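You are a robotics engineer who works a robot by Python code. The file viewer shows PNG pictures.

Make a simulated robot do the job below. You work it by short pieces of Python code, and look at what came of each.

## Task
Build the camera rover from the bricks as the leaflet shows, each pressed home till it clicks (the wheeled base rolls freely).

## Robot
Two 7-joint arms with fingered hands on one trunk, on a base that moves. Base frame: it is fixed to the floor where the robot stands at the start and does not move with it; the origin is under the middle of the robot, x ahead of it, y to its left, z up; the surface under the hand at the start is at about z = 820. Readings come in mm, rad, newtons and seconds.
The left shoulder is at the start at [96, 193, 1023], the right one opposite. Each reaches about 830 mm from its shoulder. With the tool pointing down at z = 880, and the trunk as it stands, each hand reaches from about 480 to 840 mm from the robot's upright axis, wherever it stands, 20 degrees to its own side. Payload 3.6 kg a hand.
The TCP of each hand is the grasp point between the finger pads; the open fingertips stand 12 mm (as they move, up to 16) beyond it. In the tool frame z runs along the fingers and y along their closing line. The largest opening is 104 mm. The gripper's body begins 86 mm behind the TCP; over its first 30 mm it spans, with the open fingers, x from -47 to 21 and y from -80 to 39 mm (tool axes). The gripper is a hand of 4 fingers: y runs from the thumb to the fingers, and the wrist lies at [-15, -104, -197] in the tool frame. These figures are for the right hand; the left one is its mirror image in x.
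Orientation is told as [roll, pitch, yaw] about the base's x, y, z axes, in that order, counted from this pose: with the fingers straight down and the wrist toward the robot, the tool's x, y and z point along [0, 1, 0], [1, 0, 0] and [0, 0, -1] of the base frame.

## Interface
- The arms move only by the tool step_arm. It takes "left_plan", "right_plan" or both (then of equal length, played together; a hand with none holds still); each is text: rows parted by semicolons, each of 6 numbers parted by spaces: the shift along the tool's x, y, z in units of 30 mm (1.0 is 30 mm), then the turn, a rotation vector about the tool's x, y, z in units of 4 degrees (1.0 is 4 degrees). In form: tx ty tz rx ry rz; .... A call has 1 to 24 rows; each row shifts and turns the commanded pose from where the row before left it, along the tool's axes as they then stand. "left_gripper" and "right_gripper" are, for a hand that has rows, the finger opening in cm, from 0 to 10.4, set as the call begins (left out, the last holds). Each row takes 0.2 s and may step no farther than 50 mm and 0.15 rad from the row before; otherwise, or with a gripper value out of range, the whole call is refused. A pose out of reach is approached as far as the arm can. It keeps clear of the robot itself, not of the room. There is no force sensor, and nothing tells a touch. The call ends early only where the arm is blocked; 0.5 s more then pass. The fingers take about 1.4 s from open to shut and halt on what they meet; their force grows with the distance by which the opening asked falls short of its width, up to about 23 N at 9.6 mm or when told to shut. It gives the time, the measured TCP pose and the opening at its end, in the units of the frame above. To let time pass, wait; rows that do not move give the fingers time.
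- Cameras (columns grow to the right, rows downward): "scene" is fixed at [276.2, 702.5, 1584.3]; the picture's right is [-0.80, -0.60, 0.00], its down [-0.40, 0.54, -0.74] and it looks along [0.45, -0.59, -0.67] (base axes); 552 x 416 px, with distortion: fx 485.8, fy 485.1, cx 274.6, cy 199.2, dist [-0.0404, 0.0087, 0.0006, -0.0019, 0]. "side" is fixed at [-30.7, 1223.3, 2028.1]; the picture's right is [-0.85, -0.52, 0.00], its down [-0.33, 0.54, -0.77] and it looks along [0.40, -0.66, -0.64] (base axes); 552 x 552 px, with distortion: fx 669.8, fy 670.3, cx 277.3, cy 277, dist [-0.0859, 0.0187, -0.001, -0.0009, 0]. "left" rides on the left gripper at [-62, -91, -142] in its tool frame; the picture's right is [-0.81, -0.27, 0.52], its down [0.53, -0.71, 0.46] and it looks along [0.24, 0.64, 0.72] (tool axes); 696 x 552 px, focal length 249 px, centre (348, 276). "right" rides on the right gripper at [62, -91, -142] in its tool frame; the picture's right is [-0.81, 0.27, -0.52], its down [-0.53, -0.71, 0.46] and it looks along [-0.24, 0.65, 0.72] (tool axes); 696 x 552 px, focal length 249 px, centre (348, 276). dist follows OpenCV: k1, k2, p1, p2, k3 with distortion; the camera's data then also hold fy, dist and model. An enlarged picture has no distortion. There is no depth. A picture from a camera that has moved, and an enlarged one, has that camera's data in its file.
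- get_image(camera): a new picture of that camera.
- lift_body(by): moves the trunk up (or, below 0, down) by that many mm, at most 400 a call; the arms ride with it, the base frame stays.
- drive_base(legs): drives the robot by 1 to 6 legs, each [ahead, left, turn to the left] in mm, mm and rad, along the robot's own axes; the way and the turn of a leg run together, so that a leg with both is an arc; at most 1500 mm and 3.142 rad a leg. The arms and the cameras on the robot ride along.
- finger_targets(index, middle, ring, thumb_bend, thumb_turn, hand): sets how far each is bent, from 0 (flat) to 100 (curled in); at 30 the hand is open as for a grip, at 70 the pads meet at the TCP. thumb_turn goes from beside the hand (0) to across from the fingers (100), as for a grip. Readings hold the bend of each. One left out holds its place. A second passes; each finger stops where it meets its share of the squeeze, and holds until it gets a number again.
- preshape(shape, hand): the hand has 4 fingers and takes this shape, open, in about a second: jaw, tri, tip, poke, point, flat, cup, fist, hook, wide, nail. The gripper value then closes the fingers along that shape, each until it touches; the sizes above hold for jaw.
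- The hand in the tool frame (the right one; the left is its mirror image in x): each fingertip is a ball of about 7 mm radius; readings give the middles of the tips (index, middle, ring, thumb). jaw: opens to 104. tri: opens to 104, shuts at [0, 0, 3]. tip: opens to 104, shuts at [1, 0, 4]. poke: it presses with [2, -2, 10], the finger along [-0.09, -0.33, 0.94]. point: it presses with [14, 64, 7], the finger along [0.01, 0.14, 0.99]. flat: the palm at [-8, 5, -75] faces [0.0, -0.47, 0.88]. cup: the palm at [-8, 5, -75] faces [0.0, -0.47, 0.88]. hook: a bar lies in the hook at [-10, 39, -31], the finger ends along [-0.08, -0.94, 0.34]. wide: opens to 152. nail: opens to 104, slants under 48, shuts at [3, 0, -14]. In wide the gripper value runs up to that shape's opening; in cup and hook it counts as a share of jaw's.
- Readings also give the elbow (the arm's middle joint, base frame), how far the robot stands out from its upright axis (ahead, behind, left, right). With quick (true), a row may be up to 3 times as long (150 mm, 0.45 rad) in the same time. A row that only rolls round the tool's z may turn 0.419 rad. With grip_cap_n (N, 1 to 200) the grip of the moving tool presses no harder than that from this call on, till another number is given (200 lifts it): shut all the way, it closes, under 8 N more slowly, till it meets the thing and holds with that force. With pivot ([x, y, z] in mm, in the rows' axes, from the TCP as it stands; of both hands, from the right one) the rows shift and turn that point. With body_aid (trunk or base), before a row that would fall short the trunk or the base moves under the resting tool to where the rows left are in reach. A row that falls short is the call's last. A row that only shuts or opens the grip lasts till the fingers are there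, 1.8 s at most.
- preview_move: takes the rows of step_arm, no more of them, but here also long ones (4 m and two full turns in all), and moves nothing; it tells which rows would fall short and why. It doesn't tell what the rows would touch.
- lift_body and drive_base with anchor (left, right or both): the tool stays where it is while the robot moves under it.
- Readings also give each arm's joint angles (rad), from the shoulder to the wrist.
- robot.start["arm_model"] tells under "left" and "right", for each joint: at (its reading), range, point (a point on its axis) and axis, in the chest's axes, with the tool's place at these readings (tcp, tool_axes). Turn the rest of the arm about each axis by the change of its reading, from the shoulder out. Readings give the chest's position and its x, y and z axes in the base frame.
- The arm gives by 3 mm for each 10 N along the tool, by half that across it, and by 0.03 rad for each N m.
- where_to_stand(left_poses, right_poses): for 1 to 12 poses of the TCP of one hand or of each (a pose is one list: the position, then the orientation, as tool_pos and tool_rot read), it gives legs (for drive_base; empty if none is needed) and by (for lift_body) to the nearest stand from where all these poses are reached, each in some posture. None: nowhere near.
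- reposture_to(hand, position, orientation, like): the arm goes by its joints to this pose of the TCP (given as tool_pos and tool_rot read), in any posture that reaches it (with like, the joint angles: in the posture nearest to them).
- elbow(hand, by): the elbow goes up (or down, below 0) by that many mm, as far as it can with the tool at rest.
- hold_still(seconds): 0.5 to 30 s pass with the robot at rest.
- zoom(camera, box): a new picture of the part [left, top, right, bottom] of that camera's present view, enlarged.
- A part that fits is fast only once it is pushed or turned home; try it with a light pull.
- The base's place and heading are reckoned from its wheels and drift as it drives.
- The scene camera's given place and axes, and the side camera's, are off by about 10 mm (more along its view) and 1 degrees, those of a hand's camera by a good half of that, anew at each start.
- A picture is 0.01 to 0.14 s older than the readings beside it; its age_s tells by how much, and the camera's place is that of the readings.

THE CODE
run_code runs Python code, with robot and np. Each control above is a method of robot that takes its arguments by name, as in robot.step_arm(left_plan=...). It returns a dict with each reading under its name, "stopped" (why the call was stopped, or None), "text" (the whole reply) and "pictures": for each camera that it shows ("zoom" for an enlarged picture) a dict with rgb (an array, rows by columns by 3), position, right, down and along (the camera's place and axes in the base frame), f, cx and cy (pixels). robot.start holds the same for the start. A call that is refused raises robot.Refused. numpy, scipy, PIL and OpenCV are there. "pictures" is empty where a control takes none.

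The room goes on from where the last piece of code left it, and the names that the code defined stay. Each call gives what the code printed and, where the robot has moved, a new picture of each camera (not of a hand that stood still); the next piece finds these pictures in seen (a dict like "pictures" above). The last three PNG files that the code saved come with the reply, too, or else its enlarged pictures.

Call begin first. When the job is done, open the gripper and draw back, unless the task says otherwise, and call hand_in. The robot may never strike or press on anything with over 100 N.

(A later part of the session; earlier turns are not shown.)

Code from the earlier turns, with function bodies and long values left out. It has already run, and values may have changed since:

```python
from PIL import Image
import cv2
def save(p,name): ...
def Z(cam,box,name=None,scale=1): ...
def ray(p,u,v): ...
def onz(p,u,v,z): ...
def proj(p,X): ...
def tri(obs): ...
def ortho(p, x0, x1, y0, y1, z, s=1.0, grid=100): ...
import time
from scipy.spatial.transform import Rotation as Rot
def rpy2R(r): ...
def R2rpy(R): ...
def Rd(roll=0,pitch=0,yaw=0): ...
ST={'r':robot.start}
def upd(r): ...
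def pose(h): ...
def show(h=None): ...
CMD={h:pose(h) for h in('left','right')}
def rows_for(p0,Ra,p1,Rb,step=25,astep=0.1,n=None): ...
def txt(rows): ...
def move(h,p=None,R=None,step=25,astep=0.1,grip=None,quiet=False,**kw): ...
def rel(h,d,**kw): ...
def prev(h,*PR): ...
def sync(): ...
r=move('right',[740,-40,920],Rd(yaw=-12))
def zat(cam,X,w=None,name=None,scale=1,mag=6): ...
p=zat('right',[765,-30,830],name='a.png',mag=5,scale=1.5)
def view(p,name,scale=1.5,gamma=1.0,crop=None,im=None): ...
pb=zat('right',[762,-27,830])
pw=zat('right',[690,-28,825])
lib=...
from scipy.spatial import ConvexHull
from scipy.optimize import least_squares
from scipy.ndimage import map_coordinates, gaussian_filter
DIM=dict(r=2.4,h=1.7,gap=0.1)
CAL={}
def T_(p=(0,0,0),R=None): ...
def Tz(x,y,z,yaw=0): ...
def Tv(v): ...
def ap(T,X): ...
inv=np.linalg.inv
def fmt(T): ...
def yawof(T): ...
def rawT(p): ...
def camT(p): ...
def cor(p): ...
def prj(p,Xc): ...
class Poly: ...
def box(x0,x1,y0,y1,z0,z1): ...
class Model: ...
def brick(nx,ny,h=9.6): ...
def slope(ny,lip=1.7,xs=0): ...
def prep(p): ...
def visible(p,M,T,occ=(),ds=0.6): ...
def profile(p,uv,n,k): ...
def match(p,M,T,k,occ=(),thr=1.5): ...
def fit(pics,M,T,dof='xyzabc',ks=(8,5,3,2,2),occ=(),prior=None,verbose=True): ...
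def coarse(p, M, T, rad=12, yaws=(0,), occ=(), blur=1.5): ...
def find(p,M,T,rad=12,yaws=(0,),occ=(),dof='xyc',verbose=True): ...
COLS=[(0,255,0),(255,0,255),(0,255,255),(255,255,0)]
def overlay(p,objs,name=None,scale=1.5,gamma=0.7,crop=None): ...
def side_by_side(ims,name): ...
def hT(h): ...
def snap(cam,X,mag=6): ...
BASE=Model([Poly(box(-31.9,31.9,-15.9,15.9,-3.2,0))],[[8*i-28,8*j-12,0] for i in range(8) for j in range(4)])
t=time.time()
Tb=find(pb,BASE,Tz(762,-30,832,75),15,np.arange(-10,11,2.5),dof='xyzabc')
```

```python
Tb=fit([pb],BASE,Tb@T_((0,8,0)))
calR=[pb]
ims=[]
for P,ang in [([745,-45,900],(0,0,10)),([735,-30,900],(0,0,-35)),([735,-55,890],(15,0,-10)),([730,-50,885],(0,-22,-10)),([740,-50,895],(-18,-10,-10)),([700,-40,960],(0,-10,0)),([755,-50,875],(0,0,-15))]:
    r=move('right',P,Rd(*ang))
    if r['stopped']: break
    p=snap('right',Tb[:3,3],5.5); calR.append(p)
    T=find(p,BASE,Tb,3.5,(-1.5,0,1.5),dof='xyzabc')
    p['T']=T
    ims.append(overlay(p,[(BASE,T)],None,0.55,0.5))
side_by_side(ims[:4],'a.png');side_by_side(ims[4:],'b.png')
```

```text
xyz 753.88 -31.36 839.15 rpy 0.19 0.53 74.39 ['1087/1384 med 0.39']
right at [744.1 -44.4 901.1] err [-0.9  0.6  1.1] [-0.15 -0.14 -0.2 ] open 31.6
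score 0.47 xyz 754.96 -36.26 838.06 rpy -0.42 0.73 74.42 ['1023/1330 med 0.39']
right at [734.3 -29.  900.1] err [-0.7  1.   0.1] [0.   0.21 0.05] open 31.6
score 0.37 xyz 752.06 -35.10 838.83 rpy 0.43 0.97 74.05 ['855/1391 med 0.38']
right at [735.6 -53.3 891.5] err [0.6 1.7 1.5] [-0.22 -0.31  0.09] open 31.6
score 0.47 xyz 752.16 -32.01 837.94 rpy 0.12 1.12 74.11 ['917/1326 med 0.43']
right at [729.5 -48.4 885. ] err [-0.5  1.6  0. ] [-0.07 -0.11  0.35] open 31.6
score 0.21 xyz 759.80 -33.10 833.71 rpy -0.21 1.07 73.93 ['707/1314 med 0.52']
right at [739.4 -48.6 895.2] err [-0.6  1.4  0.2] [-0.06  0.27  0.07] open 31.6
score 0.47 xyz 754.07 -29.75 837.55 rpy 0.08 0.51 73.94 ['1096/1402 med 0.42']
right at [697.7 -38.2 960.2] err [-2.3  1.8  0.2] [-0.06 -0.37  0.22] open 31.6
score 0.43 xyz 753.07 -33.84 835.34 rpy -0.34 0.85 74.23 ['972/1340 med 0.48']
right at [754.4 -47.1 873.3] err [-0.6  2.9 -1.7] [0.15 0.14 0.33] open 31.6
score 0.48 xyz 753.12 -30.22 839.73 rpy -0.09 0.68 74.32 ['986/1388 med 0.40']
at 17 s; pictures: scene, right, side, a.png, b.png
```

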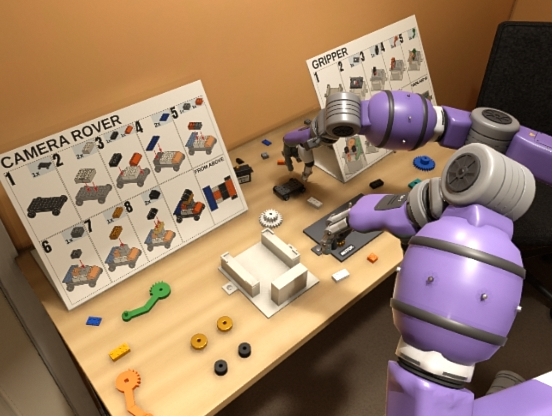

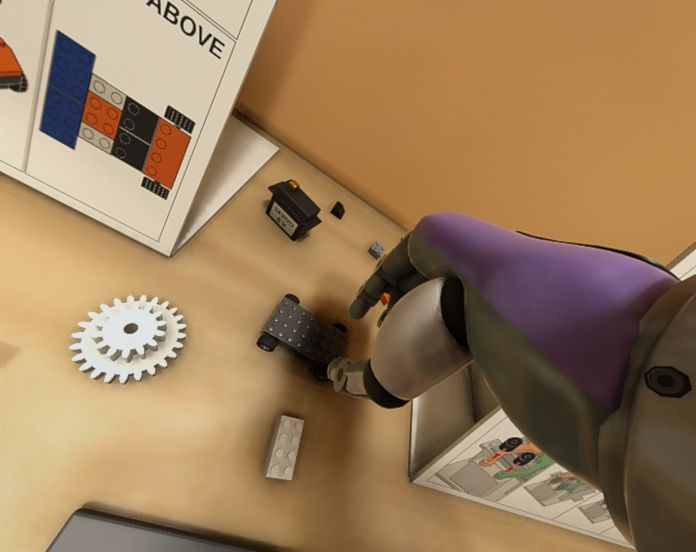

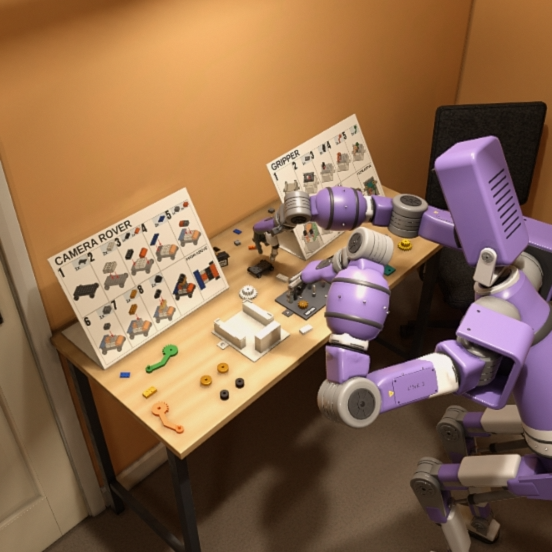

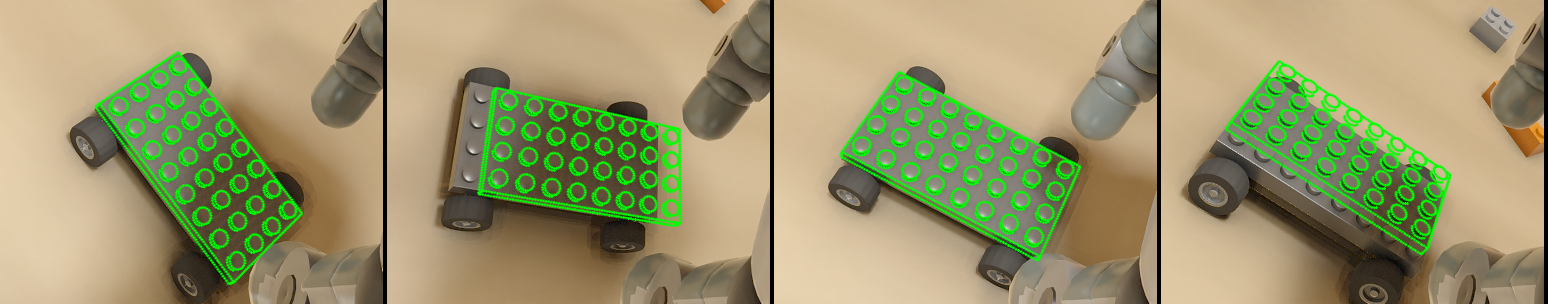

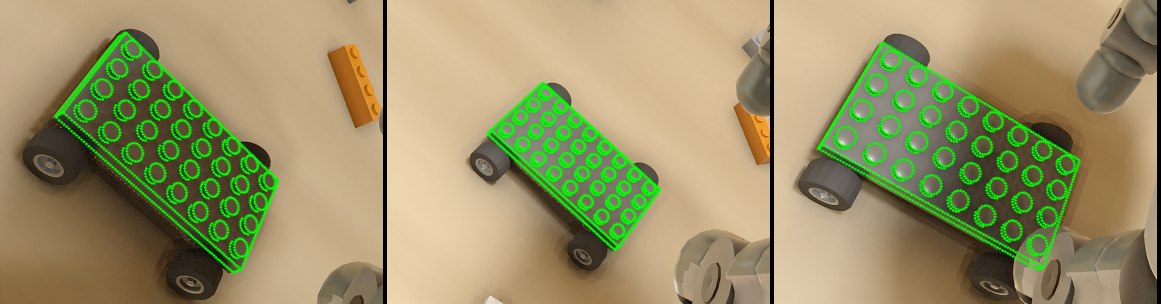

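```python
pb['T']=Tb
calR[2]['T']=fit([calR[2]],BASE,calR[2]['T']@T_((8,0,0)))
calR[4]['T']=fit([calR[4]],BASE,calR[4]['T']@T_((0,8,0)))
# stud dims
def dimfit(pics,M):
    ms=[(p,inv(camT(p)))+match(p,M,p['T'],2) for p in pics]
    def res(x):
        out=[]
        for i,(p,Ci,X,q,n,w,K) in enumerate(ms):
            X=X.copy(); m=K>0
            c=M.studs[np.argmin(np.linalg.norm(X[m,None,:2]-M.studs[None,:,:2],axis=2),1)]
            X[m,:2]=c[:,:2]+(X[m,:2]-c[:,:2])*x[0]/DIM['r']; X[K==1,2]+=x[1]-DIM['h']
            X[~m,0]+=np.sign(X[~m,0])*x[2]*(abs(X[~m,0])>31.8);X[~m,1]+=np.sign(X[~m,1])*x[2]*(abs(X[~m,1])>15.8)
            X[X[:,2]<-3.1,2]+=x[3]
            out.append(w*((prj(p,ap(Ci@p['T']@Tv(x[4+6*i:10+6*i]*[1,1,1,.05,.05,.05]),X))-q)*n).sum(1))
        return np.concatenate(out)
    o=least_squares(res,np.r_[DIM['r'],DIM['h'],0,0,np.zeros(6*len(pics))],loss='cauchy',f_scale=0.5)
    print(o.x[:4],np.median(abs(o.fun)));return o.x[:4]
x=dimfit(calR,BASE)
overlay(calR[4],[(BASE,calR[4]['T'])],'a.png',2.5,0.5,60)
```

```text
xyz 754.25 -27.35 838.78 rpy 0.34 0.61 74.20 ['1059/1388 med 0.40']
xyz 752.08 -30.88 833.67 rpy -0.30 1.06 73.96 ['1089/1317 med 0.48']
[ 2.30043393  1.67167748 -0.02655778 -0.01114072] 0.19594772013212197
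at 17 s; pictures: a.png
```

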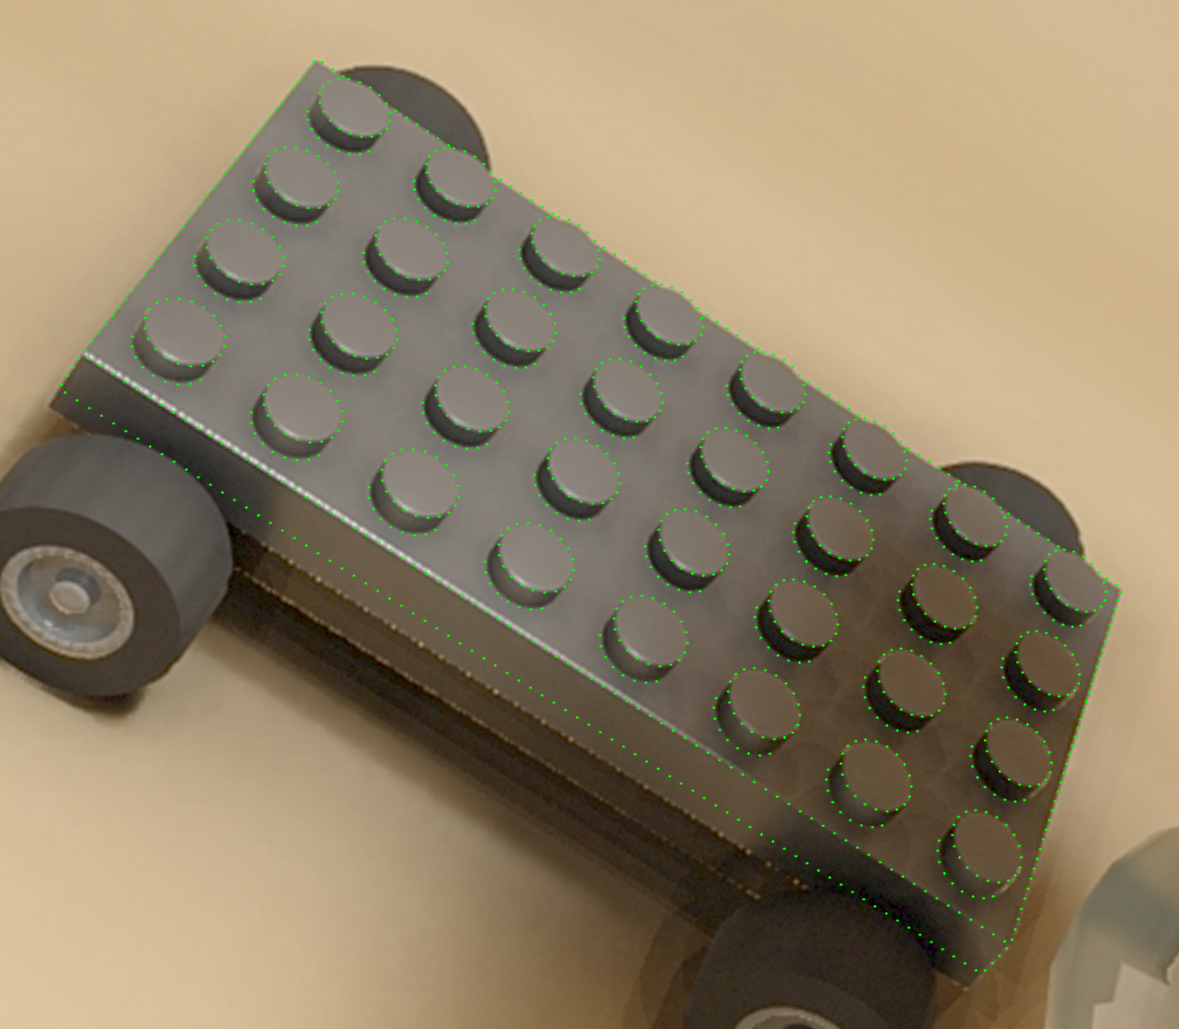

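```python
DIM['r']=2.3
BASE=Model([Poly(box(-31.9,31.9,-15.9,15.9,-4.8,0))],[[8*i-28,8*j-12,0] for i in range(8) for j in range(4)])
for p in calR:
    p['T']=fit([p],BASE,p['T'],ks=(2,2,1.5)); p['A']=inv(camT(p))@p['T']
def handeye(pics,T0,flat=True):
    def res(x,pr=False):
        Tw=T0@Tv(x[6:]);out=[]
        for p in pics:
            T=rawT(p)@Tv(x[:6])@p['A'];E=inv(Tw)@T
            e=np.r_[T[:3,3]-Tw[:3,3],Rot.from_matrix(E[:3,:3]).as_rotvec()*150]
            if pr: print(e[:3].round(2),np.degrees(e[3:]/150).round(2))
            out.append(e)
        out.append(Tw[:2,2]*400*flat); out.append(x[:3]/10)
        return np.concatenate(out)
    o=least_squares(res,np.zeros(12));res(o.x,True);print(o.x[:3],np.degrees(o.x[3:6]),fmt(T0@Tv(o.x[6:])))
    return o.x[:6],T0@Tv(o.x[6:])
c,Tb=handeye(calR,Tb)
```

```text
xyz 753.93 -31.38 838.90 rpy 0.03 0.61 74.37 ['1279/1393 med 0.20']
xyz 754.77 -36.21 838.27 rpy -0.36 0.81 74.38 ['1216/1335 med 0.19']
xyz 754.15 -27.13 839.04 rpy 0.41 0.60 74.18 ['1283/1397 med 0.19']
xyz 752.13 -32.01 837.84 rpy 0.06 0.94 74.19 ['1158/1331 med 0.25']
xyz 751.91 -30.83 833.79 rpy -0.23 1.03 73.98 ['1229/1328 med 0.29']
xyz 753.99 -29.70 837.57 rpy 0.14 0.58 73.88 ['1310/1418 med 0.22']
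xyz 752.97 -33.82 835.40 rpy -0.32 0.82 74.25 ['1091/1346 med 0.32']
xyz 752.97 -30.06 839.97 rpy 0.01 0.59 74.33 ['1239/1397 med 0.24']
[ 0.62 -0.08  0.07] [ 0.   -0.14  0.1 ]
[ 0.29 -0.84 -0.56] [-0.11  0.08  0.12]
[ 0.09 -0.79  0.28] [ 0.09 -0.06 -0.09]
[-1.07  0.5   0.07] [ 0.13  0.19 -0.1 ]
[-0.54  0.49 -0.24] [-0.23  0.23  0.01]
[ 1.11 -0.01  0.44] [ 0.06 -0.21 -0.21]
[-0.01  0.55 -1.25] [-0.18  0.05  0.12]
[-0.5   0.19  1.19] [-0.06 -0.15  0.06]
[ 0.03768175 -6.5092563  10.20293651] [ 0.16941769 -0.34251706  0.69529409] xyz 765.20 -30.36 833.93 rpy -0.04 0.00 74.01
at 17 s; pictures: none, as the robot has not moved
```

```python
CAL['right']=c
def measure_hand(h,Tb,M=None):
    M=M or BASE
    p=snap(h,Tb[:3,3],6); T=find(p,M,Tb,3,(0,),dof='xyzabc',verbose=False)
    return Tb@inv(T)@p['hand'],p,T
for d in [(0,0,0),(0,0,0),(0.5,0,0),(0.5,0,0),(0,0.5,0),(0,0.5,0),(0,0,0.5),(0,0,3),(-3,0,0),(0,3,0),(0,0,-3)]:
    rel('right',d,quiet=True)
    H,p,T=measure_hand('right',Tb)
    e=np.degrees(Rot.from_matrix(H[:3,:3]@CMD['right'][1].T).as_rotvec())
    print(d,'vis-cmd',(H[:3,3]-CMD['right'][0]).round(2),e.round(2),'read-cmd',(pose('right')[0]-CMD['right'][0]).round(2),ST['r']['right_tool_rot'],ST['r']['time_s'])
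```

```text
(0, 0, 0) vis-cmd [-1.06  2.08 -1.37] [0.07 0.1  0.3 ] read-cmd [-0.6  3.  -1.5] [0.002, 0.002, -0.256] 17.7
(0, 0, 0) vis-cmd [-0.89  2.15 -1.49] [0.04 0.06 0.31] read-cmd [-0.6  2.8 -1.5] [0.002, 0.002, -0.256] 18.0
(0.5, 0, 0) vis-cmd [ 0.4   0.94 -0.26] [0.03 0.01 0.27] read-cmd [ 0.3  1.8 -0.6] [0.002, 0.003, -0.256] 18.6
(0.5, 0, 0) vis-cmd [-2.07 -0.29  0.23] [-0.02 -0.    0.3 ] read-cmd [-1.   0.7  1.2] [0.002, 0.002, -0.256] 19.0
(0, 0.5, 0) vis-cmd [ 0.73  0.11 -0.47] [-0.03 -0.06  0.35] read-cmd [ 0.5  0.9 -1.5] [0.002, 0.002, -0.256] 19.6
(0, 0.5, 0) vis-cmd [ 0.77 -0.03 -0.76] [-0.04 -0.02  0.38] read-cmd [ 0.5  0.2 -1.6] [0.002, 0.002, -0.256] 19.8
(0, 0, 0.5) vis-cmd [ 0.79 -0.24 -1.3 ] [-0.03 -0.04  0.38] read-cmd [ 0.5  0.1 -2.1] [0.002, 0.002, -0.256] 20.1
(0, 0, 3) vis-cmd [-2.42  4.14 -0.03] [-0.03 -0.06  0.34] read-cmd [-1.7  2.1  0.2] [0.002, 0.002, -0.256] 20.7
(-3, 0, 0) vis-cmd [-0.44  1.23  0.07] [-0.03 -0.07  0.38] read-cmd [-1.5  1.1  0.1] [0.002, 0.002, -0.256] 21.2
(0, 3, 0) vis-cmd [0.39 1.39 0.55] [0.07 0.03 0.3 ] read-cmd [ 0.   1.7 -0.4] [0.002, 0.002, -0.256] 21.8
(0, 0, -3) vis-cmd [-1.9   0.83  1.79] [ 0.05 -0.04  0.35] read-cmd [-1.3  1.   1. ] [0.002, 0.002, -0.256] 22.2
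at 22 s; pictures: scene, right, side, 081_zoom.png, 084_zoom.png, 087_zoom.png
```

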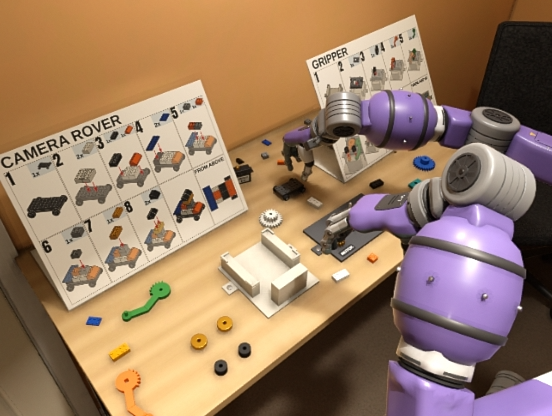

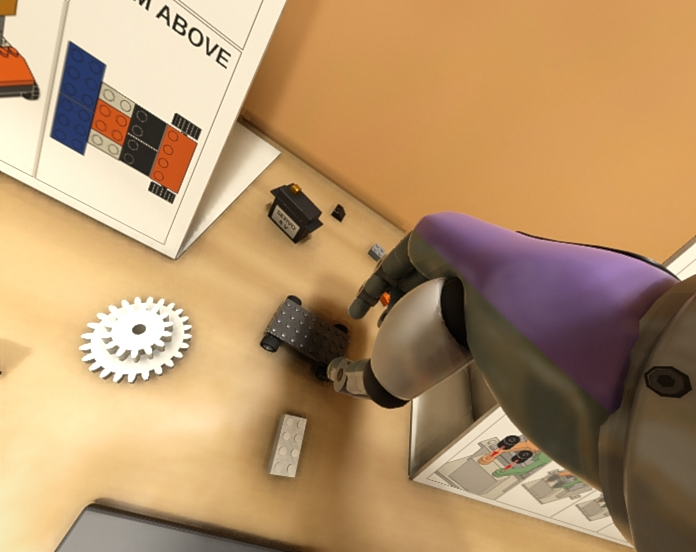

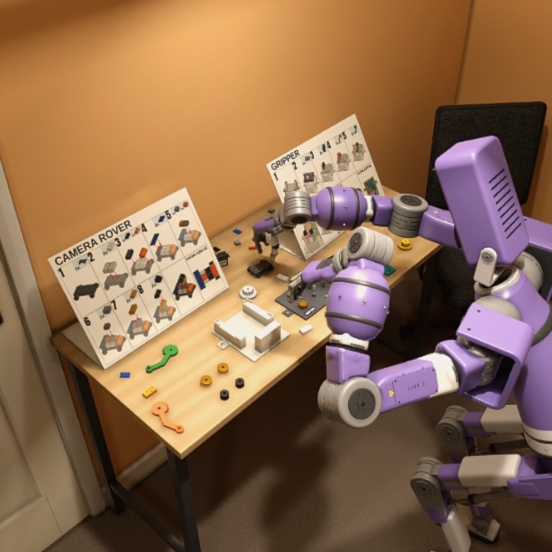

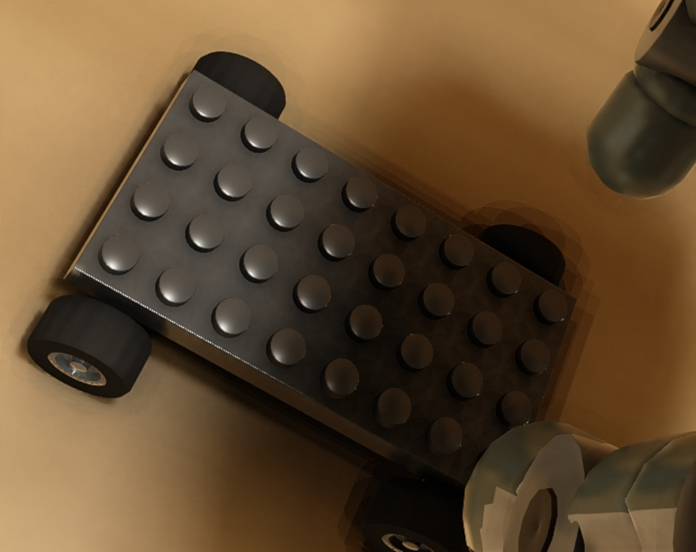

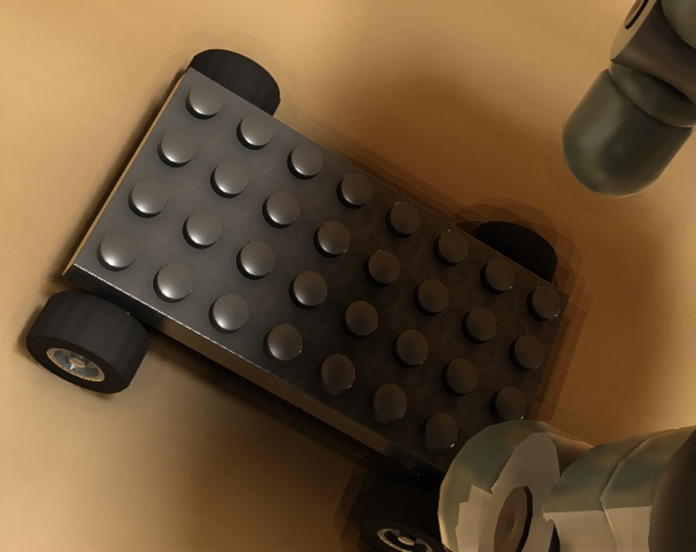

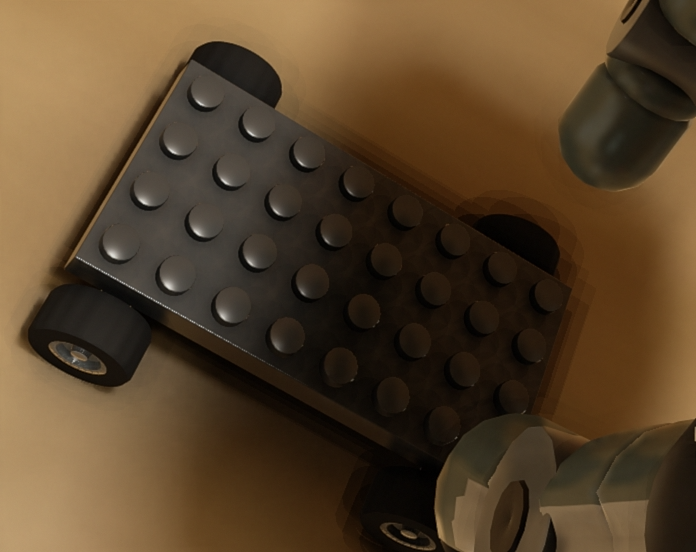

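```python
def hold(s=0.5): return upd(robot.hold_still(seconds=s))
def tiny(name='z.png'): Image.new('RGB',(8,8)).save(name)
def rep(tag):
    H,p,T=measure_hand('right',Tb)
    r=ST['r']
    print(tag,'vis-cmd',(H[:3,3]-CMD['right'][0]).round(2),'read-cmd',(pose('right')[0]-CMD['right'][0]).round(2),r['time_s'],r['chest position'],r['right_joint angles'])
for i in range(3):
    hold(1.0);rep('hold')
for d in [(0.5,0,0),(0.5,0,0),(0.5,0,0),(0,0.5,0),(0,0.5,0),(0,0,0.5),(0,0,3),(-3,0,0)]:
    rel('right',d,quiet=True); rep(str(d))
    hold(1.0);rep('   hold')
tiny()
```

```text
hold vis-cmd [0.25 1.5  1.25] read-cmd [0.9 1.4 0.2] 23.2 [78.9, -0.5, 1039.4] [2.232, 0.089, -1.421, 0.78, -2.187, 1.314, -2.164]
hold vis-cmd [0.36 1.42 0.35] read-cmd [1.  1.3 0.2] 24.2 [78.9, -0.5, 1039.4] [2.232, 0.089, -1.422, 0.78, -2.187, 1.314, -2.164]
hold vis-cmd [0.33 1.49 0.34] read-cmd [1.  1.4 0.2] 25.2 [78.9, -0.5, 1039.4] [2.232, 0.089, -1.421, 0.78, -2.187, 1.314, -2.164]
(0.5, 0, 0) vis-cmd [-0.18  1.48  0.45] read-cmd [0.5 1.4 0.3] 25.5 [78.9, -0.5, 1039.4] [2.232, 0.089, -1.421, 0.78, -2.187, 1.314, -2.164]
   hold vis-cmd [-0.17  1.35  0.44] read-cmd [0.5 1.3 0.3] 26.5 [78.9, -0.5, 1039.4] [2.232, 0.089, -1.422, 0.78, -2.187, 1.314, -2.164]
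(0.5, 0, 0) vis-cmd [-2.    1.58  0.19] read-cmd [-0.9  0.8 -0.7] 27.0 [78.9, -0.5, 1039.4] [2.232, 0.089, -1.421, 0.775, -2.187, 1.312, -2.168]
   hold vis-cmd [-1.66  1.15  0.25] read-cmd [-0.9  1.  -0.6] 28.0 [78.9, -0.5, 1039.4] [2.232, 0.089, -1.421, 0.775, -2.187, 1.312, -2.168]
(0.5, 0, 0) vis-cmd [0.09 2.83 0.6 ] read-cmd [-0.7  2.5  0.2] 28.6 [78.9, -0.4, 1039.4] [2.232, 0.084, -1.421, 0.763, -2.185, 1.309, -2.171]
   hold vis-cmd [0.37 3.3  0.77] read-cmd [-0.6  2.4  0.4] 29.6 [78.9, -0.5, 1039.4] [2.232, 0.084, -1.421, 0.764, -2.187, 1.309, -2.171]
(0, 0.5, 0) vis-cmd [-0.12  0.26 -0.47] read-cmd [-0.5  1.3 -0.2] 30.2 [78.9, -0.5, 1039.4] [2.232, 0.084, -1.421, 0.77, -2.187, 1.311, -2.168]
   hold vis-cmd [ 0.05  0.12 -0.4 ] read-cmd [-0.1  0.9 -0.2] 31.2 [78.9, -0.5, 1039.4] [2.232, 0.084, -1.421, 0.766, -2.187, 1.311, -2.169]
(0, 0.5, 0) vis-cmd [ 0.05 -0.38 -0.41] read-cmd [-0.1  0.4 -0.2] 31.4 [78.9, -0.5, 1039.4] [2.232, 0.084, -1.421, 0.766, -2.187, 1.311, -2.169]
   hold vis-cmd [ 0.07 -0.44 -0.43] read-cmd [-0.1  0.4 -0.2] 32.4 [78.9, -0.5, 1039.4] [2.232, 0.084, -1.421, 0.766, -2.187, 1.311, -2.169]
(0, 0, 0.5) vis-cmd [-1.57  2.54 -0.14] read-cmd [-1.1  2.6  0.3] 32.9 [78.9, -0.5, 1039.4] [2.234, 0.084, -1.421, 0.77, -2.187, 1.312, -2.168]
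   hold vis-cmd [-1.6   2.42  0.65] read-cmd [-1.1  2.6  0.3] 33.9 [78.9, -0.5, 1039.4] [2.234, 0.084, -1.421, 0.77, -2.187, 1.312, -2.168]
(0, 0, 3) vis-cmd [-1.93  1.48 -1.47] read-cmd [-2.3  1.6  0.4] 34.4 [78.8, -0.5, 1039.4] [2.239, 0.082, -1.419, 0.766, -2.183, 1.316, -2.171]
   hold vis-cmd [-1.99  1.65 -0.22] read-cmd [-2.3  1.7  0.2] 35.4 [78.9, -0.5, 1039.4] [2.239, 0.082, -1.419, 0.766, -2.183, 1.316, -2.171]
(-3, 0, 0) vis-cmd [0.09 2.25 0.3 ] read-cmd [-1.2  1.5 -0.1] 36.0 [78.8, -0.6, 1039.4] [2.239, 0.096, -1.421, 0.798, -2.185, 1.326, -2.155]
   hold vis-cmd [-0.11  2.65  0.27] read-cmd [-1.1  1.8 -0.1] 37.0 [78.9, -0.5, 1039.4] [2.239, 0.096, -1.421, 0.798, -2.185, 1.326, -2.157]
at 37 s; pictures: scene, right, side, z.png
```

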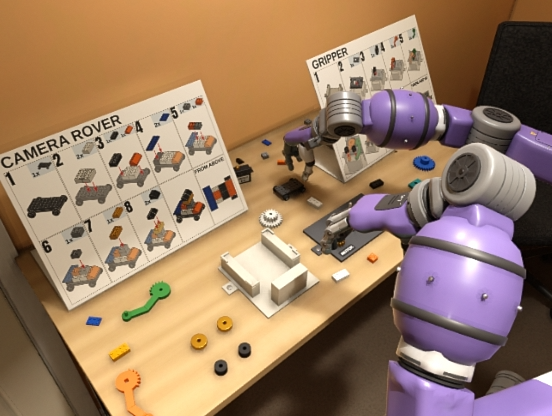

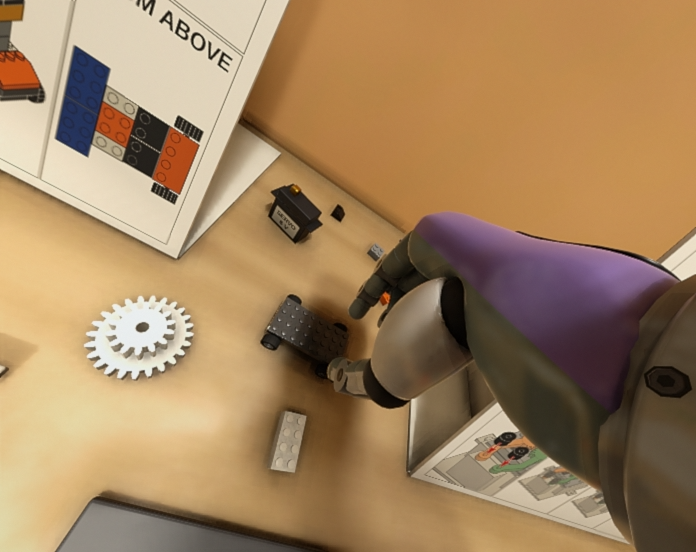

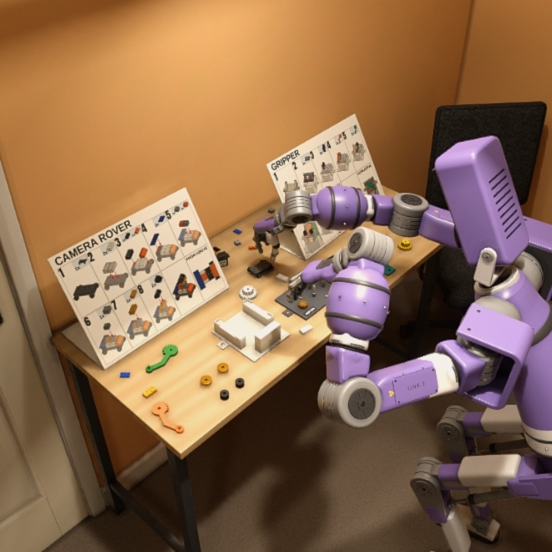

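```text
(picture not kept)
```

```python
def rep(tag):
    H,p,T=measure_hand('right',Tb)
    r=ST['r']
    print(tag,'vis',(H[:3,3]).round(2),'vis-cmd',(H[:3,3]-CMD['right'][0]).round(2),'read-cmd',(pose('right')[0]-CMD['right'][0]).round(2),r['time_s'])
rep('start')
for d,s in [((0,0,-2),0.1),((0,0,-2),0.2),((2,0,0),0.2),((0,2,0),0.3),((0,0,2),0.4),((-0.3,0,0),0.3),((-0.3,0,0),0.3),((-0.3,0,0),0.3),((-0.3,0,0),0.3),((-0.3,0,0),0.3),((0,-2,0),0.1),((0,0,2),0.1)]:
    rel('right',d,step=s,quiet=True); hold(0.7);rep(str((d,s)))
tiny()
```

```text
start vis [751.4  -42.36 879.27] vis-cmd [-0.1   2.64  0.27] read-cmd [-1.1  1.8 -0.1] 37.0
((0, 0, -2), 0.1) vis [750.96 -43.5  876.83] vis-cmd [-0.54  1.5  -0.17] read-cmd [-0.1  1.8 -0.2] 41.8
((0, 0, -2), 0.2) vis [751.73 -41.43 873.99] vis-cmd [ 0.23  3.57 -1.01] read-cmd [-0.3  3.2 -1.3] 44.6
((2, 0, 0), 0.2) vis [754.6  -41.11 875.08] vis-cmd [1.1  3.89 0.08] read-cmd [0.2 3.6 0. ] 47.8
((0, 2, 0), 0.3) vis [753.65 -41.88 875.72] vis-cmd [0.15 1.12 0.72] read-cmd [ 0.3  1.6 -0.3] 49.9
((0, 0, 2), 0.4) vis [753.06 -39.64 877.34] vis-cmd [-0.44  3.36  0.34] read-cmd [-0.2  2.8  0.2] 51.8
((-0.3, 0, 0), 0.3) vis [753.87 -42.08 877.35] vis-cmd [0.67 0.92 0.35] read-cmd [0.6 0.8 0.4] 53.2
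((-0.3, 0, 0), 0.3) vis [753.85 -41.95 877.3 ] vis-cmd [0.95 1.05 0.3 ] read-cmd [0.9 0.9 0.3] 54.1
((-0.3, 0, 0), 0.3) vis [753.87 -42.   877.31] vis-cmd [1.27 1.   0.31] read-cmd [1.2 0.8 0.3] 55.1
((-0.3, 0, 0), 0.3) vis [752.84 -40.98 878.88] vis-cmd [0.54 2.02 1.88] read-cmd [0.5 2.5 0.7] 56.2
((-0.3, 0, 0), 0.3) vis [752.82 -41.04 878.9 ] vis-cmd [0.82 1.96 1.9 ] read-cmd [0.8 2.5 0.7] 57.2
((0, -2, 0), 0.1) vis [750.14 -42.23 876.24] vis-cmd [-1.86  2.77 -0.76] read-cmd [-1.8  3.1 -0.6] 62.0
((0, 0, 2), 0.1) vis [750.39 -43.26 878.55] vis-cmd [-1.61  1.74 -0.45] read-cmd [-1.2  2.9 -0.2] 67.0
at 67 s; pictures: scene, side, z.png
```

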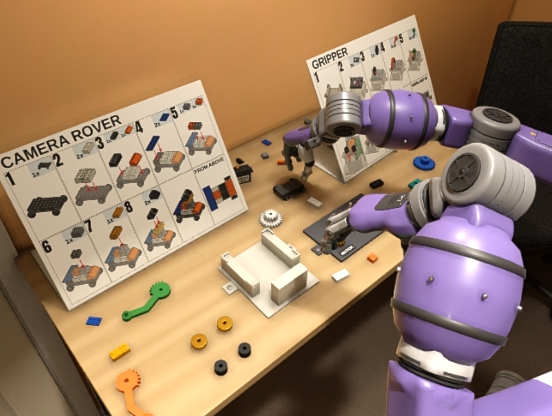

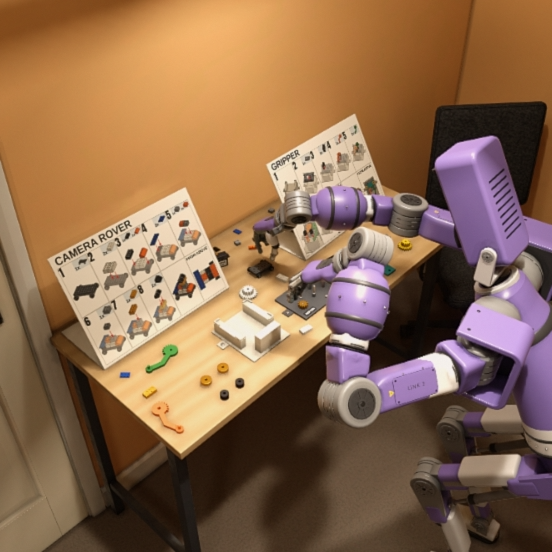

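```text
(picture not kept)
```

```python
def rep(tag):
    H,p,T=measure_hand('right',Tb)
    r=ST['r']
    e=np.degrees(Rot.from_matrix(H[:3,:3]@CMD['right'][1].T).as_rotvec())
    print(tag,'vis',(H[:3,3]).round(2),e.round(2),'read',pose('right')[0],r['time_s'],r['chest position'],r['chest axes'][0])
rep('start')
for by in [-1,-2,-3,-5,3,3,5]:
    try:
        r=upd(robot.lift_body(by=by)); hold(0.7); rep(by)
    except robot.Refused as e: print(by,e)
tiny()
```

```text
start vis [750.38 -43.26 878.55] [0.   0.   0.34] read [750.8 -42.1 878.8] 67.0 [78.9, -0.5, 1039.4] [0.8039, 0.0, -0.5948]
-1 vis [751.09 -42.85 878.01] [-0.07  0.03  0.38] read [751.2 -42.9 877.3] 68.3 [79.2, -0.1, 1040.4] [0.8046, 0.0, -0.5938]
-2 vis [752.74 -42.02 875.24] [0.09 0.04 0.34] read [751.9 -42.3 875.6] 69.8 [78.5, 0.1, 1037.5] [0.8035, 0.0, -0.5953]
-3 vis [750.79 -42.11 874.29] [-0.11  0.01  0.32] read [751.3 -42.9 872.7] 71.2 [80.7, 0.7, 1035.0] [0.801, 0.0, -0.5987]
-5 vis [750.7  -42.82 866.73] [-0.01  0.    0.34] read [751.2 -41.9 867.6] 72.7 [81.3, 0.2, 1030.1] [0.799, 0.0, -0.6013]
3 vis [751.48 -43.74 870.89] [-0.13  0.01  0.31] read [751.4 -43.1 870.4] 73.9 [81.3, 0.2, 1030.1] [0.799, 0.0, -0.6013]
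3 vis [750.2  -42.12 872.53] [-0.01  0.08  0.27] read [751.3 -42.2 873.3] 75.4 [79.0, 0.8, 1036.3] [0.8024, 0.0, -0.5968]
5 vis [751.64 -42.3  879.31] [-0.03  0.03  0.32] read [751.9 -42.3 878.7] 76.8 [79.0, 0.8, 1036.3] [0.8024, 0.0, -0.5969]
at 77 s; pictures: scene, side, z.png
```

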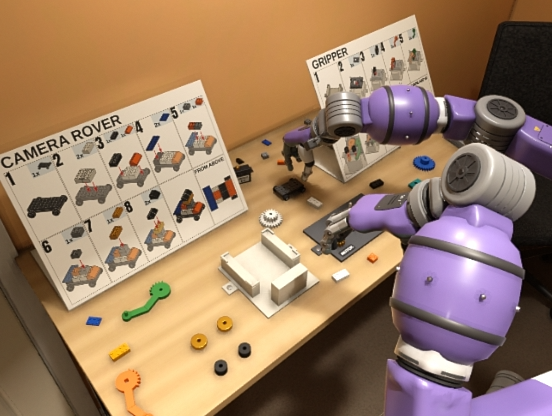

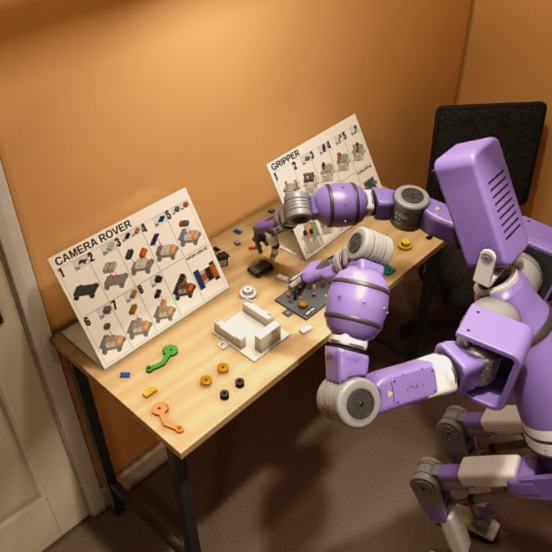

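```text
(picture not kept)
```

```python
CMD['right']=(CMD['right'][0]+[-0.5,2,0],Rot.from_rotvec(np.radians([0,0,0.3])).as_matrix()@CMD['right'][1])
move('right',[720,-45,940]); move('right',[560,-230,1000],Rd(yaw=0))
upd(robot.preshape(shape='tip',hand='left'))
move('left',[600,120,1000],Rd(yaw=-20),grip=4.5)
move('left',[730,-10,905],Rd(yaw=-20)); hold(0.7)
p=snap('left',Tb[:3,3],5)
T=find(p,BASE,Tb,14,(-1.5,0,1.5),dof='xyzabc'); p['T']=T; calL=[p]
overlay(p,[(BASE,T)],'a.png',1.3,0.5); show()
```

```text
right at [719.5 -44.9 940.3] err [-0.5  0.1  0.3] [ 0.11 -0.03  0.03] open 31.6
right at [ 561.3 -229.9  999.9] err [ 1.3  0.1 -0.1] [-0.06 -0.11 -0.  ] open 31.6
left at [600.2 119.1 998.4] err [ 0.2 -0.9 -1.6] [0.17 0.3  0.  ] open 45.2
left at [730.2 -10.1 904.4] err [ 0.2 -0.1 -0.6] [0.17 0.3  0.  ] open 45.2
score 0.32 xyz 762.46 -30.28 840.79 rpy 0.03 -0.34 73.78 ['1256/1402 med 0.18']
left [730.2  -9.9 904.5] [  0.06   0.23 -19.94] open 45.2 tip q [ 2.2   0.12 -1.22  0.87  1.1  -1.23  0.38] elb [ 408.  202. 1031.]
right [ 561.6 -229.6  999.9] [-0.06  0.    0.  ] open 31.6 tip q [ 2.63  1.02 -1.55  1.87 -1.74  1.45 -2.28] elb [ 266. -443. 1104.]
at 87 s; pictures: scene, right, left, side, a.png
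```

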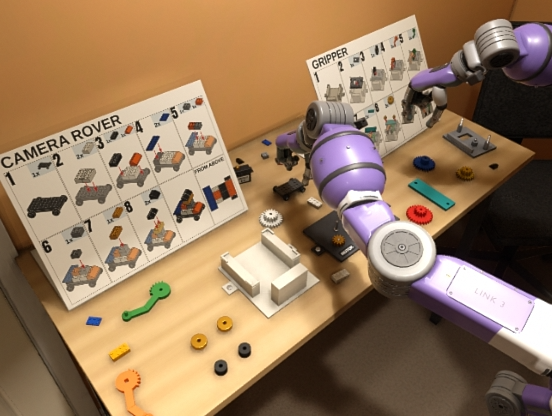

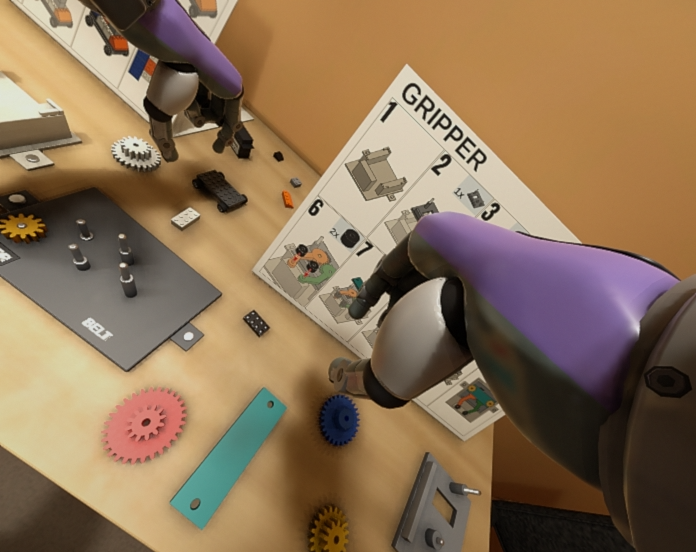

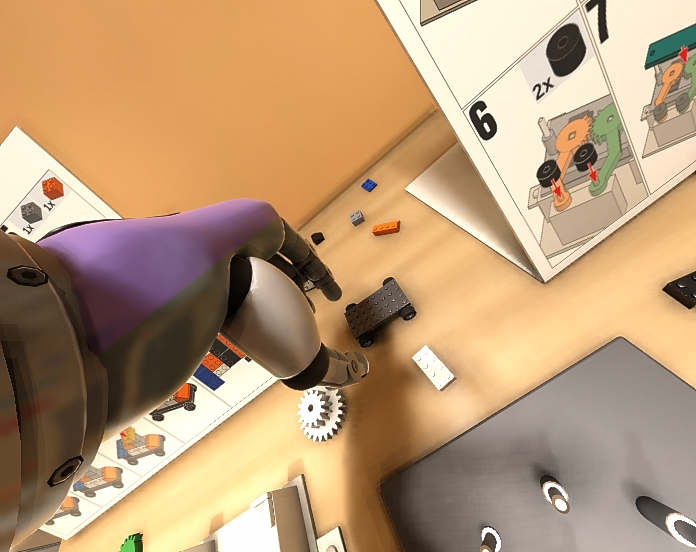

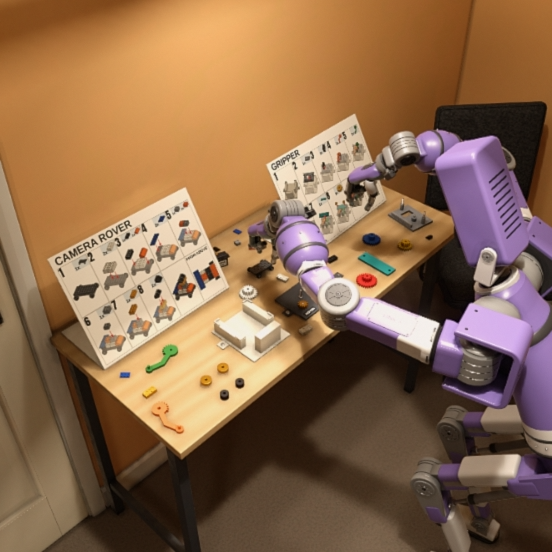

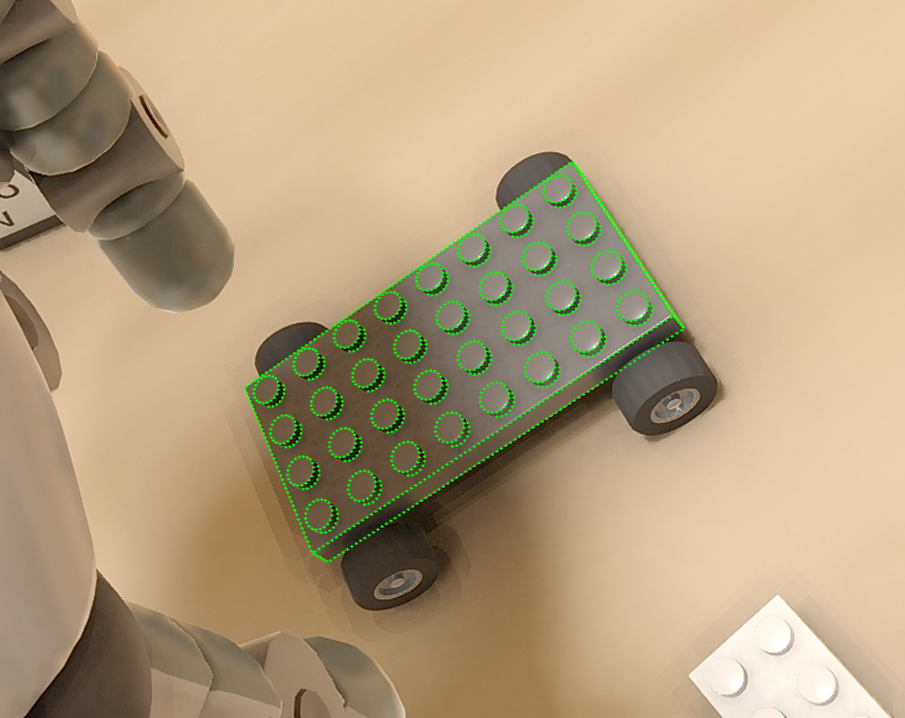

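```python
def vT(T): return np.r_[T[:3,3],Rot.from_matrix(T[:3,:3]).as_rotvec()]
p['A']=inv(camT(p))@p['T']
CAL['left']=vT(inv(rawT(p))@Tb@inv(p['A']))
print(CAL['left'])
ims=[]
for P,ang in [([735,0,895],(0,0,-45)),([740,5,895],(0,0,-70)),([725,0,885],(0,-22,-30)),([730,-10,890],(-15,0,-20)),([730,0,890],(18,-8,-20)),([690,20,960],(0,-10,-20)),([730,-10,890],(0,0,5)),([750,-10,875],(0,0,-15)),([700,70,890],(0,0,-50)),([700,70,890],(0,-25,-40))]:
    r=move('left',P,Rd(*ang),quiet=True)
    if r['stopped']: break
    hold(0.7)
    p=snap('left',Tb[:3,3],5.5); calL.append(p)
    T=find(p,BASE,Tb,3.5,(-1.5,0,1.5),dof='xyzabc')
    p['T']=T; p['A']=inv(camT(p))@T
    ims.append(overlay(p,[(BASE,T)],None,0.42,0.5))
side_by_side(ims[:5],'a.png');side_by_side(ims[5:],'b.png')
cl,Tb2=handeye(calL,Tb)
```

```text
[ 1.53811581e+00  2.10697163e+00  6.87954610e+00  8.87685004e-04
  1.49344300e-03 -6.98874791e-03]
score 0.56 xyz 766.37 -29.46 833.63 rpy -0.14 -0.26 74.08 ['1247/1348 med 0.16']
score 0.57 xyz 767.05 -30.72 834.94 rpy -0.11 -0.18 74.16 ['1243/1351 med 0.16']
score 0.58 xyz 765.20 -30.27 834.09 rpy 0.10 0.03 74.10 ['1306/1377 med 0.21']
score 0.56 xyz 764.71 -30.42 834.17 rpy -0.04 -0.19 74.16 ['1263/1400 med 0.18']
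score 0.41 xyz 765.86 -28.28 836.09 rpy 0.09 -0.12 74.07 ['1301/1418 med 0.23']
score 0.54 xyz 765.62 -28.32 835.47 rpy -0.03 -0.18 74.08 ['1243/1411 med 0.16']
score 0.58 xyz 764.17 -27.27 833.83 rpy 0.22 -0.18 74.14 ['1286/1404 med 0.19']
score 0.56 xyz 764.09 -29.57 834.54 rpy 0.14 -0.17 74.14 ['1297/1401 med 0.17']
score 0.58 xyz 765.48 -29.17 833.67 rpy -0.19 -0.29 74.10 ['1238/1324 med 0.18']
score 0.56 xyz 766.83 -30.34 834.68 rpy -0.17 -0.09 74.23 ['1194/1306 med 0.24']
[-0.17 -0.99 -0.36] [-0.02  0.2  -0.09]
[ 0.32  0.86 -0.69] [-0.03 -0.08 -0.03]
[ 0.86 -0.01  0.6 ] [ 0.03 -0.03  0.06]
[-1.04 -0.69 -0.79] [ 0.1   0.11 -0.06]
[ 0.05 -0.51  0.37] [-0.14 -0.01  0.07]
[ 0.59 -0.03  0.82] [ 0.14  0.06 -0.05]
[0.19 0.35 1.  ] [-0.06 -0.04 -0.05]
[ 0.42  1.51 -0.39] [ 0.1  -0.03  0.04]
[-0.52 -0.47  0.29] [0.09 0.02 0.04]
[-0.59  0.49 -0.58] [-0.12 -0.1   0.  ]
[-0.11 -0.5  -0.27] [-0.15 -0.03  0.06]
[1.14266819 0.86589381 3.42566521] [ 0.24442718  0.35779502 -0.34410612] xyz 763.60 -31.42 837.36 rpy -0.01 0.01 73.84
at 108 s; pictures: scene, left, side, a.png, b.png
```

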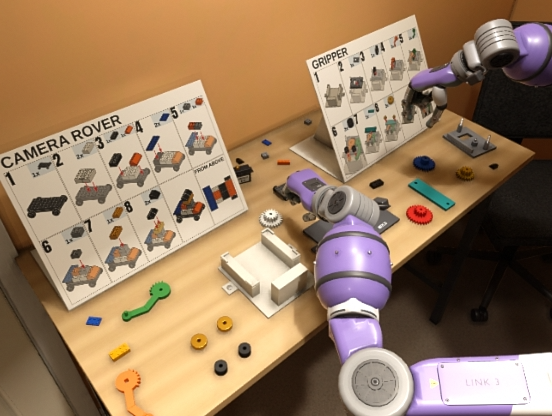

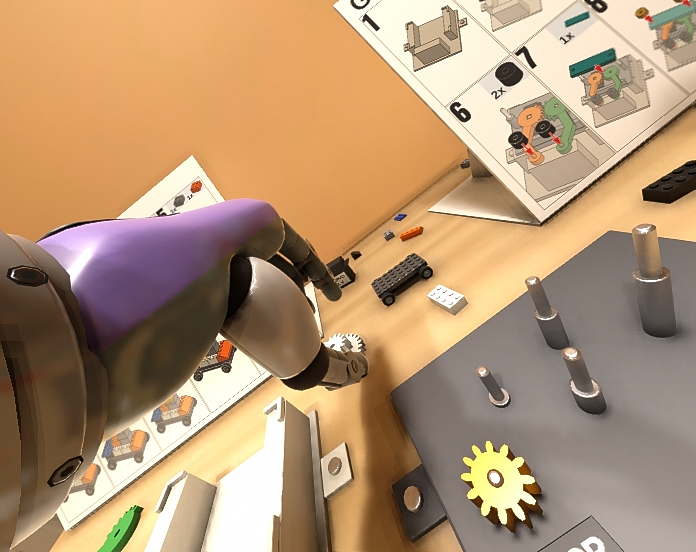

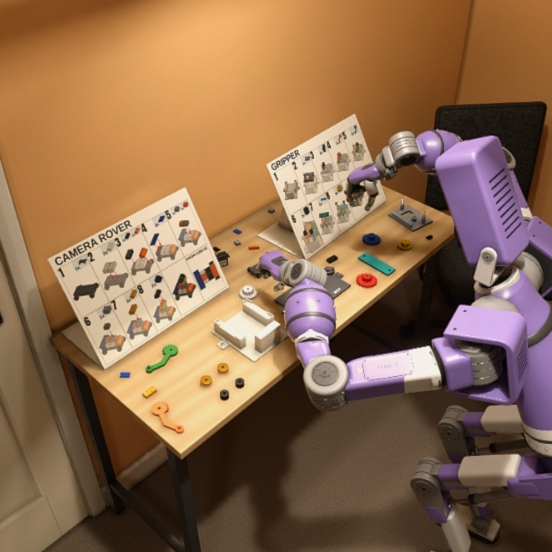

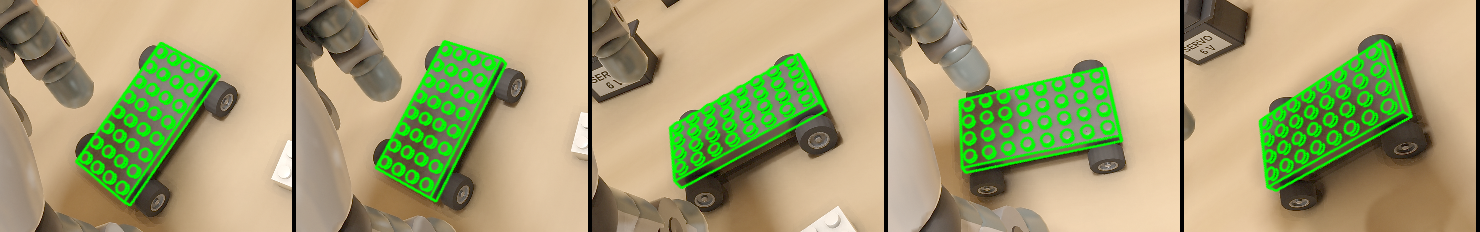

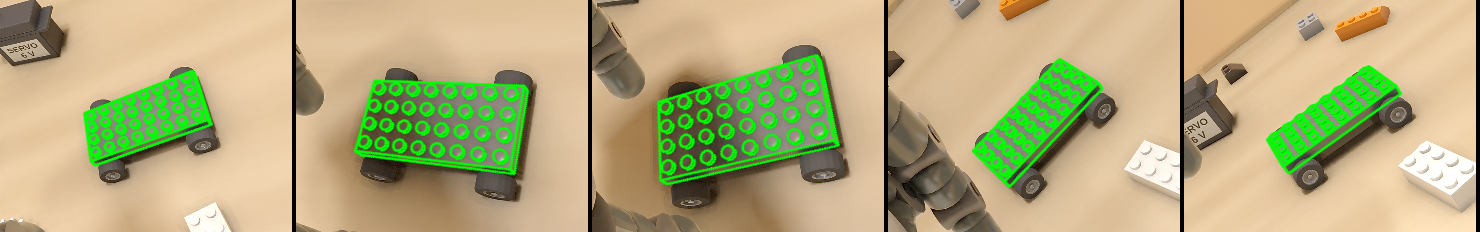

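```python
def joint(sets,T0,zfix=None):
    def res(x,pr=False):
        Tw=T0@Tv(x[:6]);out=[]
        for i,pics in enumerate(sets):
            for p in pics:
                T=rawT(p)@Tv(x[6+6*i:12+6*i])@p['A'];E=inv(Tw)@T
                out.append(np.r_[T[:3,3]-Tw[:3,3],Rot.from_matrix(E[:3,:3]).as_rotvec()*250])
            out.append(x[6+6*i:9+6*i]/12)
        out.append(Tw[:2,2]*600)
        if zfix: out.append([(Tw[2,3]-zfix)*10])
        return np.concatenate(out)
    o=least_squares(res,np.zeros(6+6*len(sets)));Tw=T0@Tv(o.x[:6]);print(fmt(Tw),'rms',np.sqrt(np.mean(o.fun**2)))
    cs=[o.x[6+6*i:12+6*i] for i in range(len(sets))]
    for c in cs:print(c[:3].round(2),np.degrees(c[3:]).round(2))
    return Tw,cs
Tb,(CAL['right'],CAL['left'])=joint([calR,calL],Tb)
B24=brick(4,2);B22=brick(2,2);P23=brick(3,2,3.2)
p=snap('left',[725,-28,828],3)
Tb1=find(p,BASE,Tb,3,dof='xyzabc')
Tw=find(p,B24,Tz(692,-27,820,-3),10,np.arange(-9,10,3),dof='xyzc')
print(fmt(inv(Tb1)@Tw))
overlay(p,[(BASE,Tb1),(B24,Tw)],'a.png',2.2,0.7,-40)
```

```text
xyz 764.03 -31.19 835.95 rpy -0.03 0.00 73.91 rms 0.5638367077458973
[ 1.63 -6.59  8.48] [ 0.1  -0.31  0.76]
[1.77 1.46 4.62] [ 0.22  0.31 -0.39]
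score 0.46 xyz 764.60 -31.96 835.92 rpy -0.33 -0.02 74.04 ['1164/1307 med 0.26']
score 0.59 xyz 690.82 -29.68 819.88 rpy 0.00 0.00 -5.50 ['442/507 med 0.15']
xyz -18.09 71.65 -15.62 rpy 0.04 0.33 -79.55
at 108 s; pictures: a.png
```

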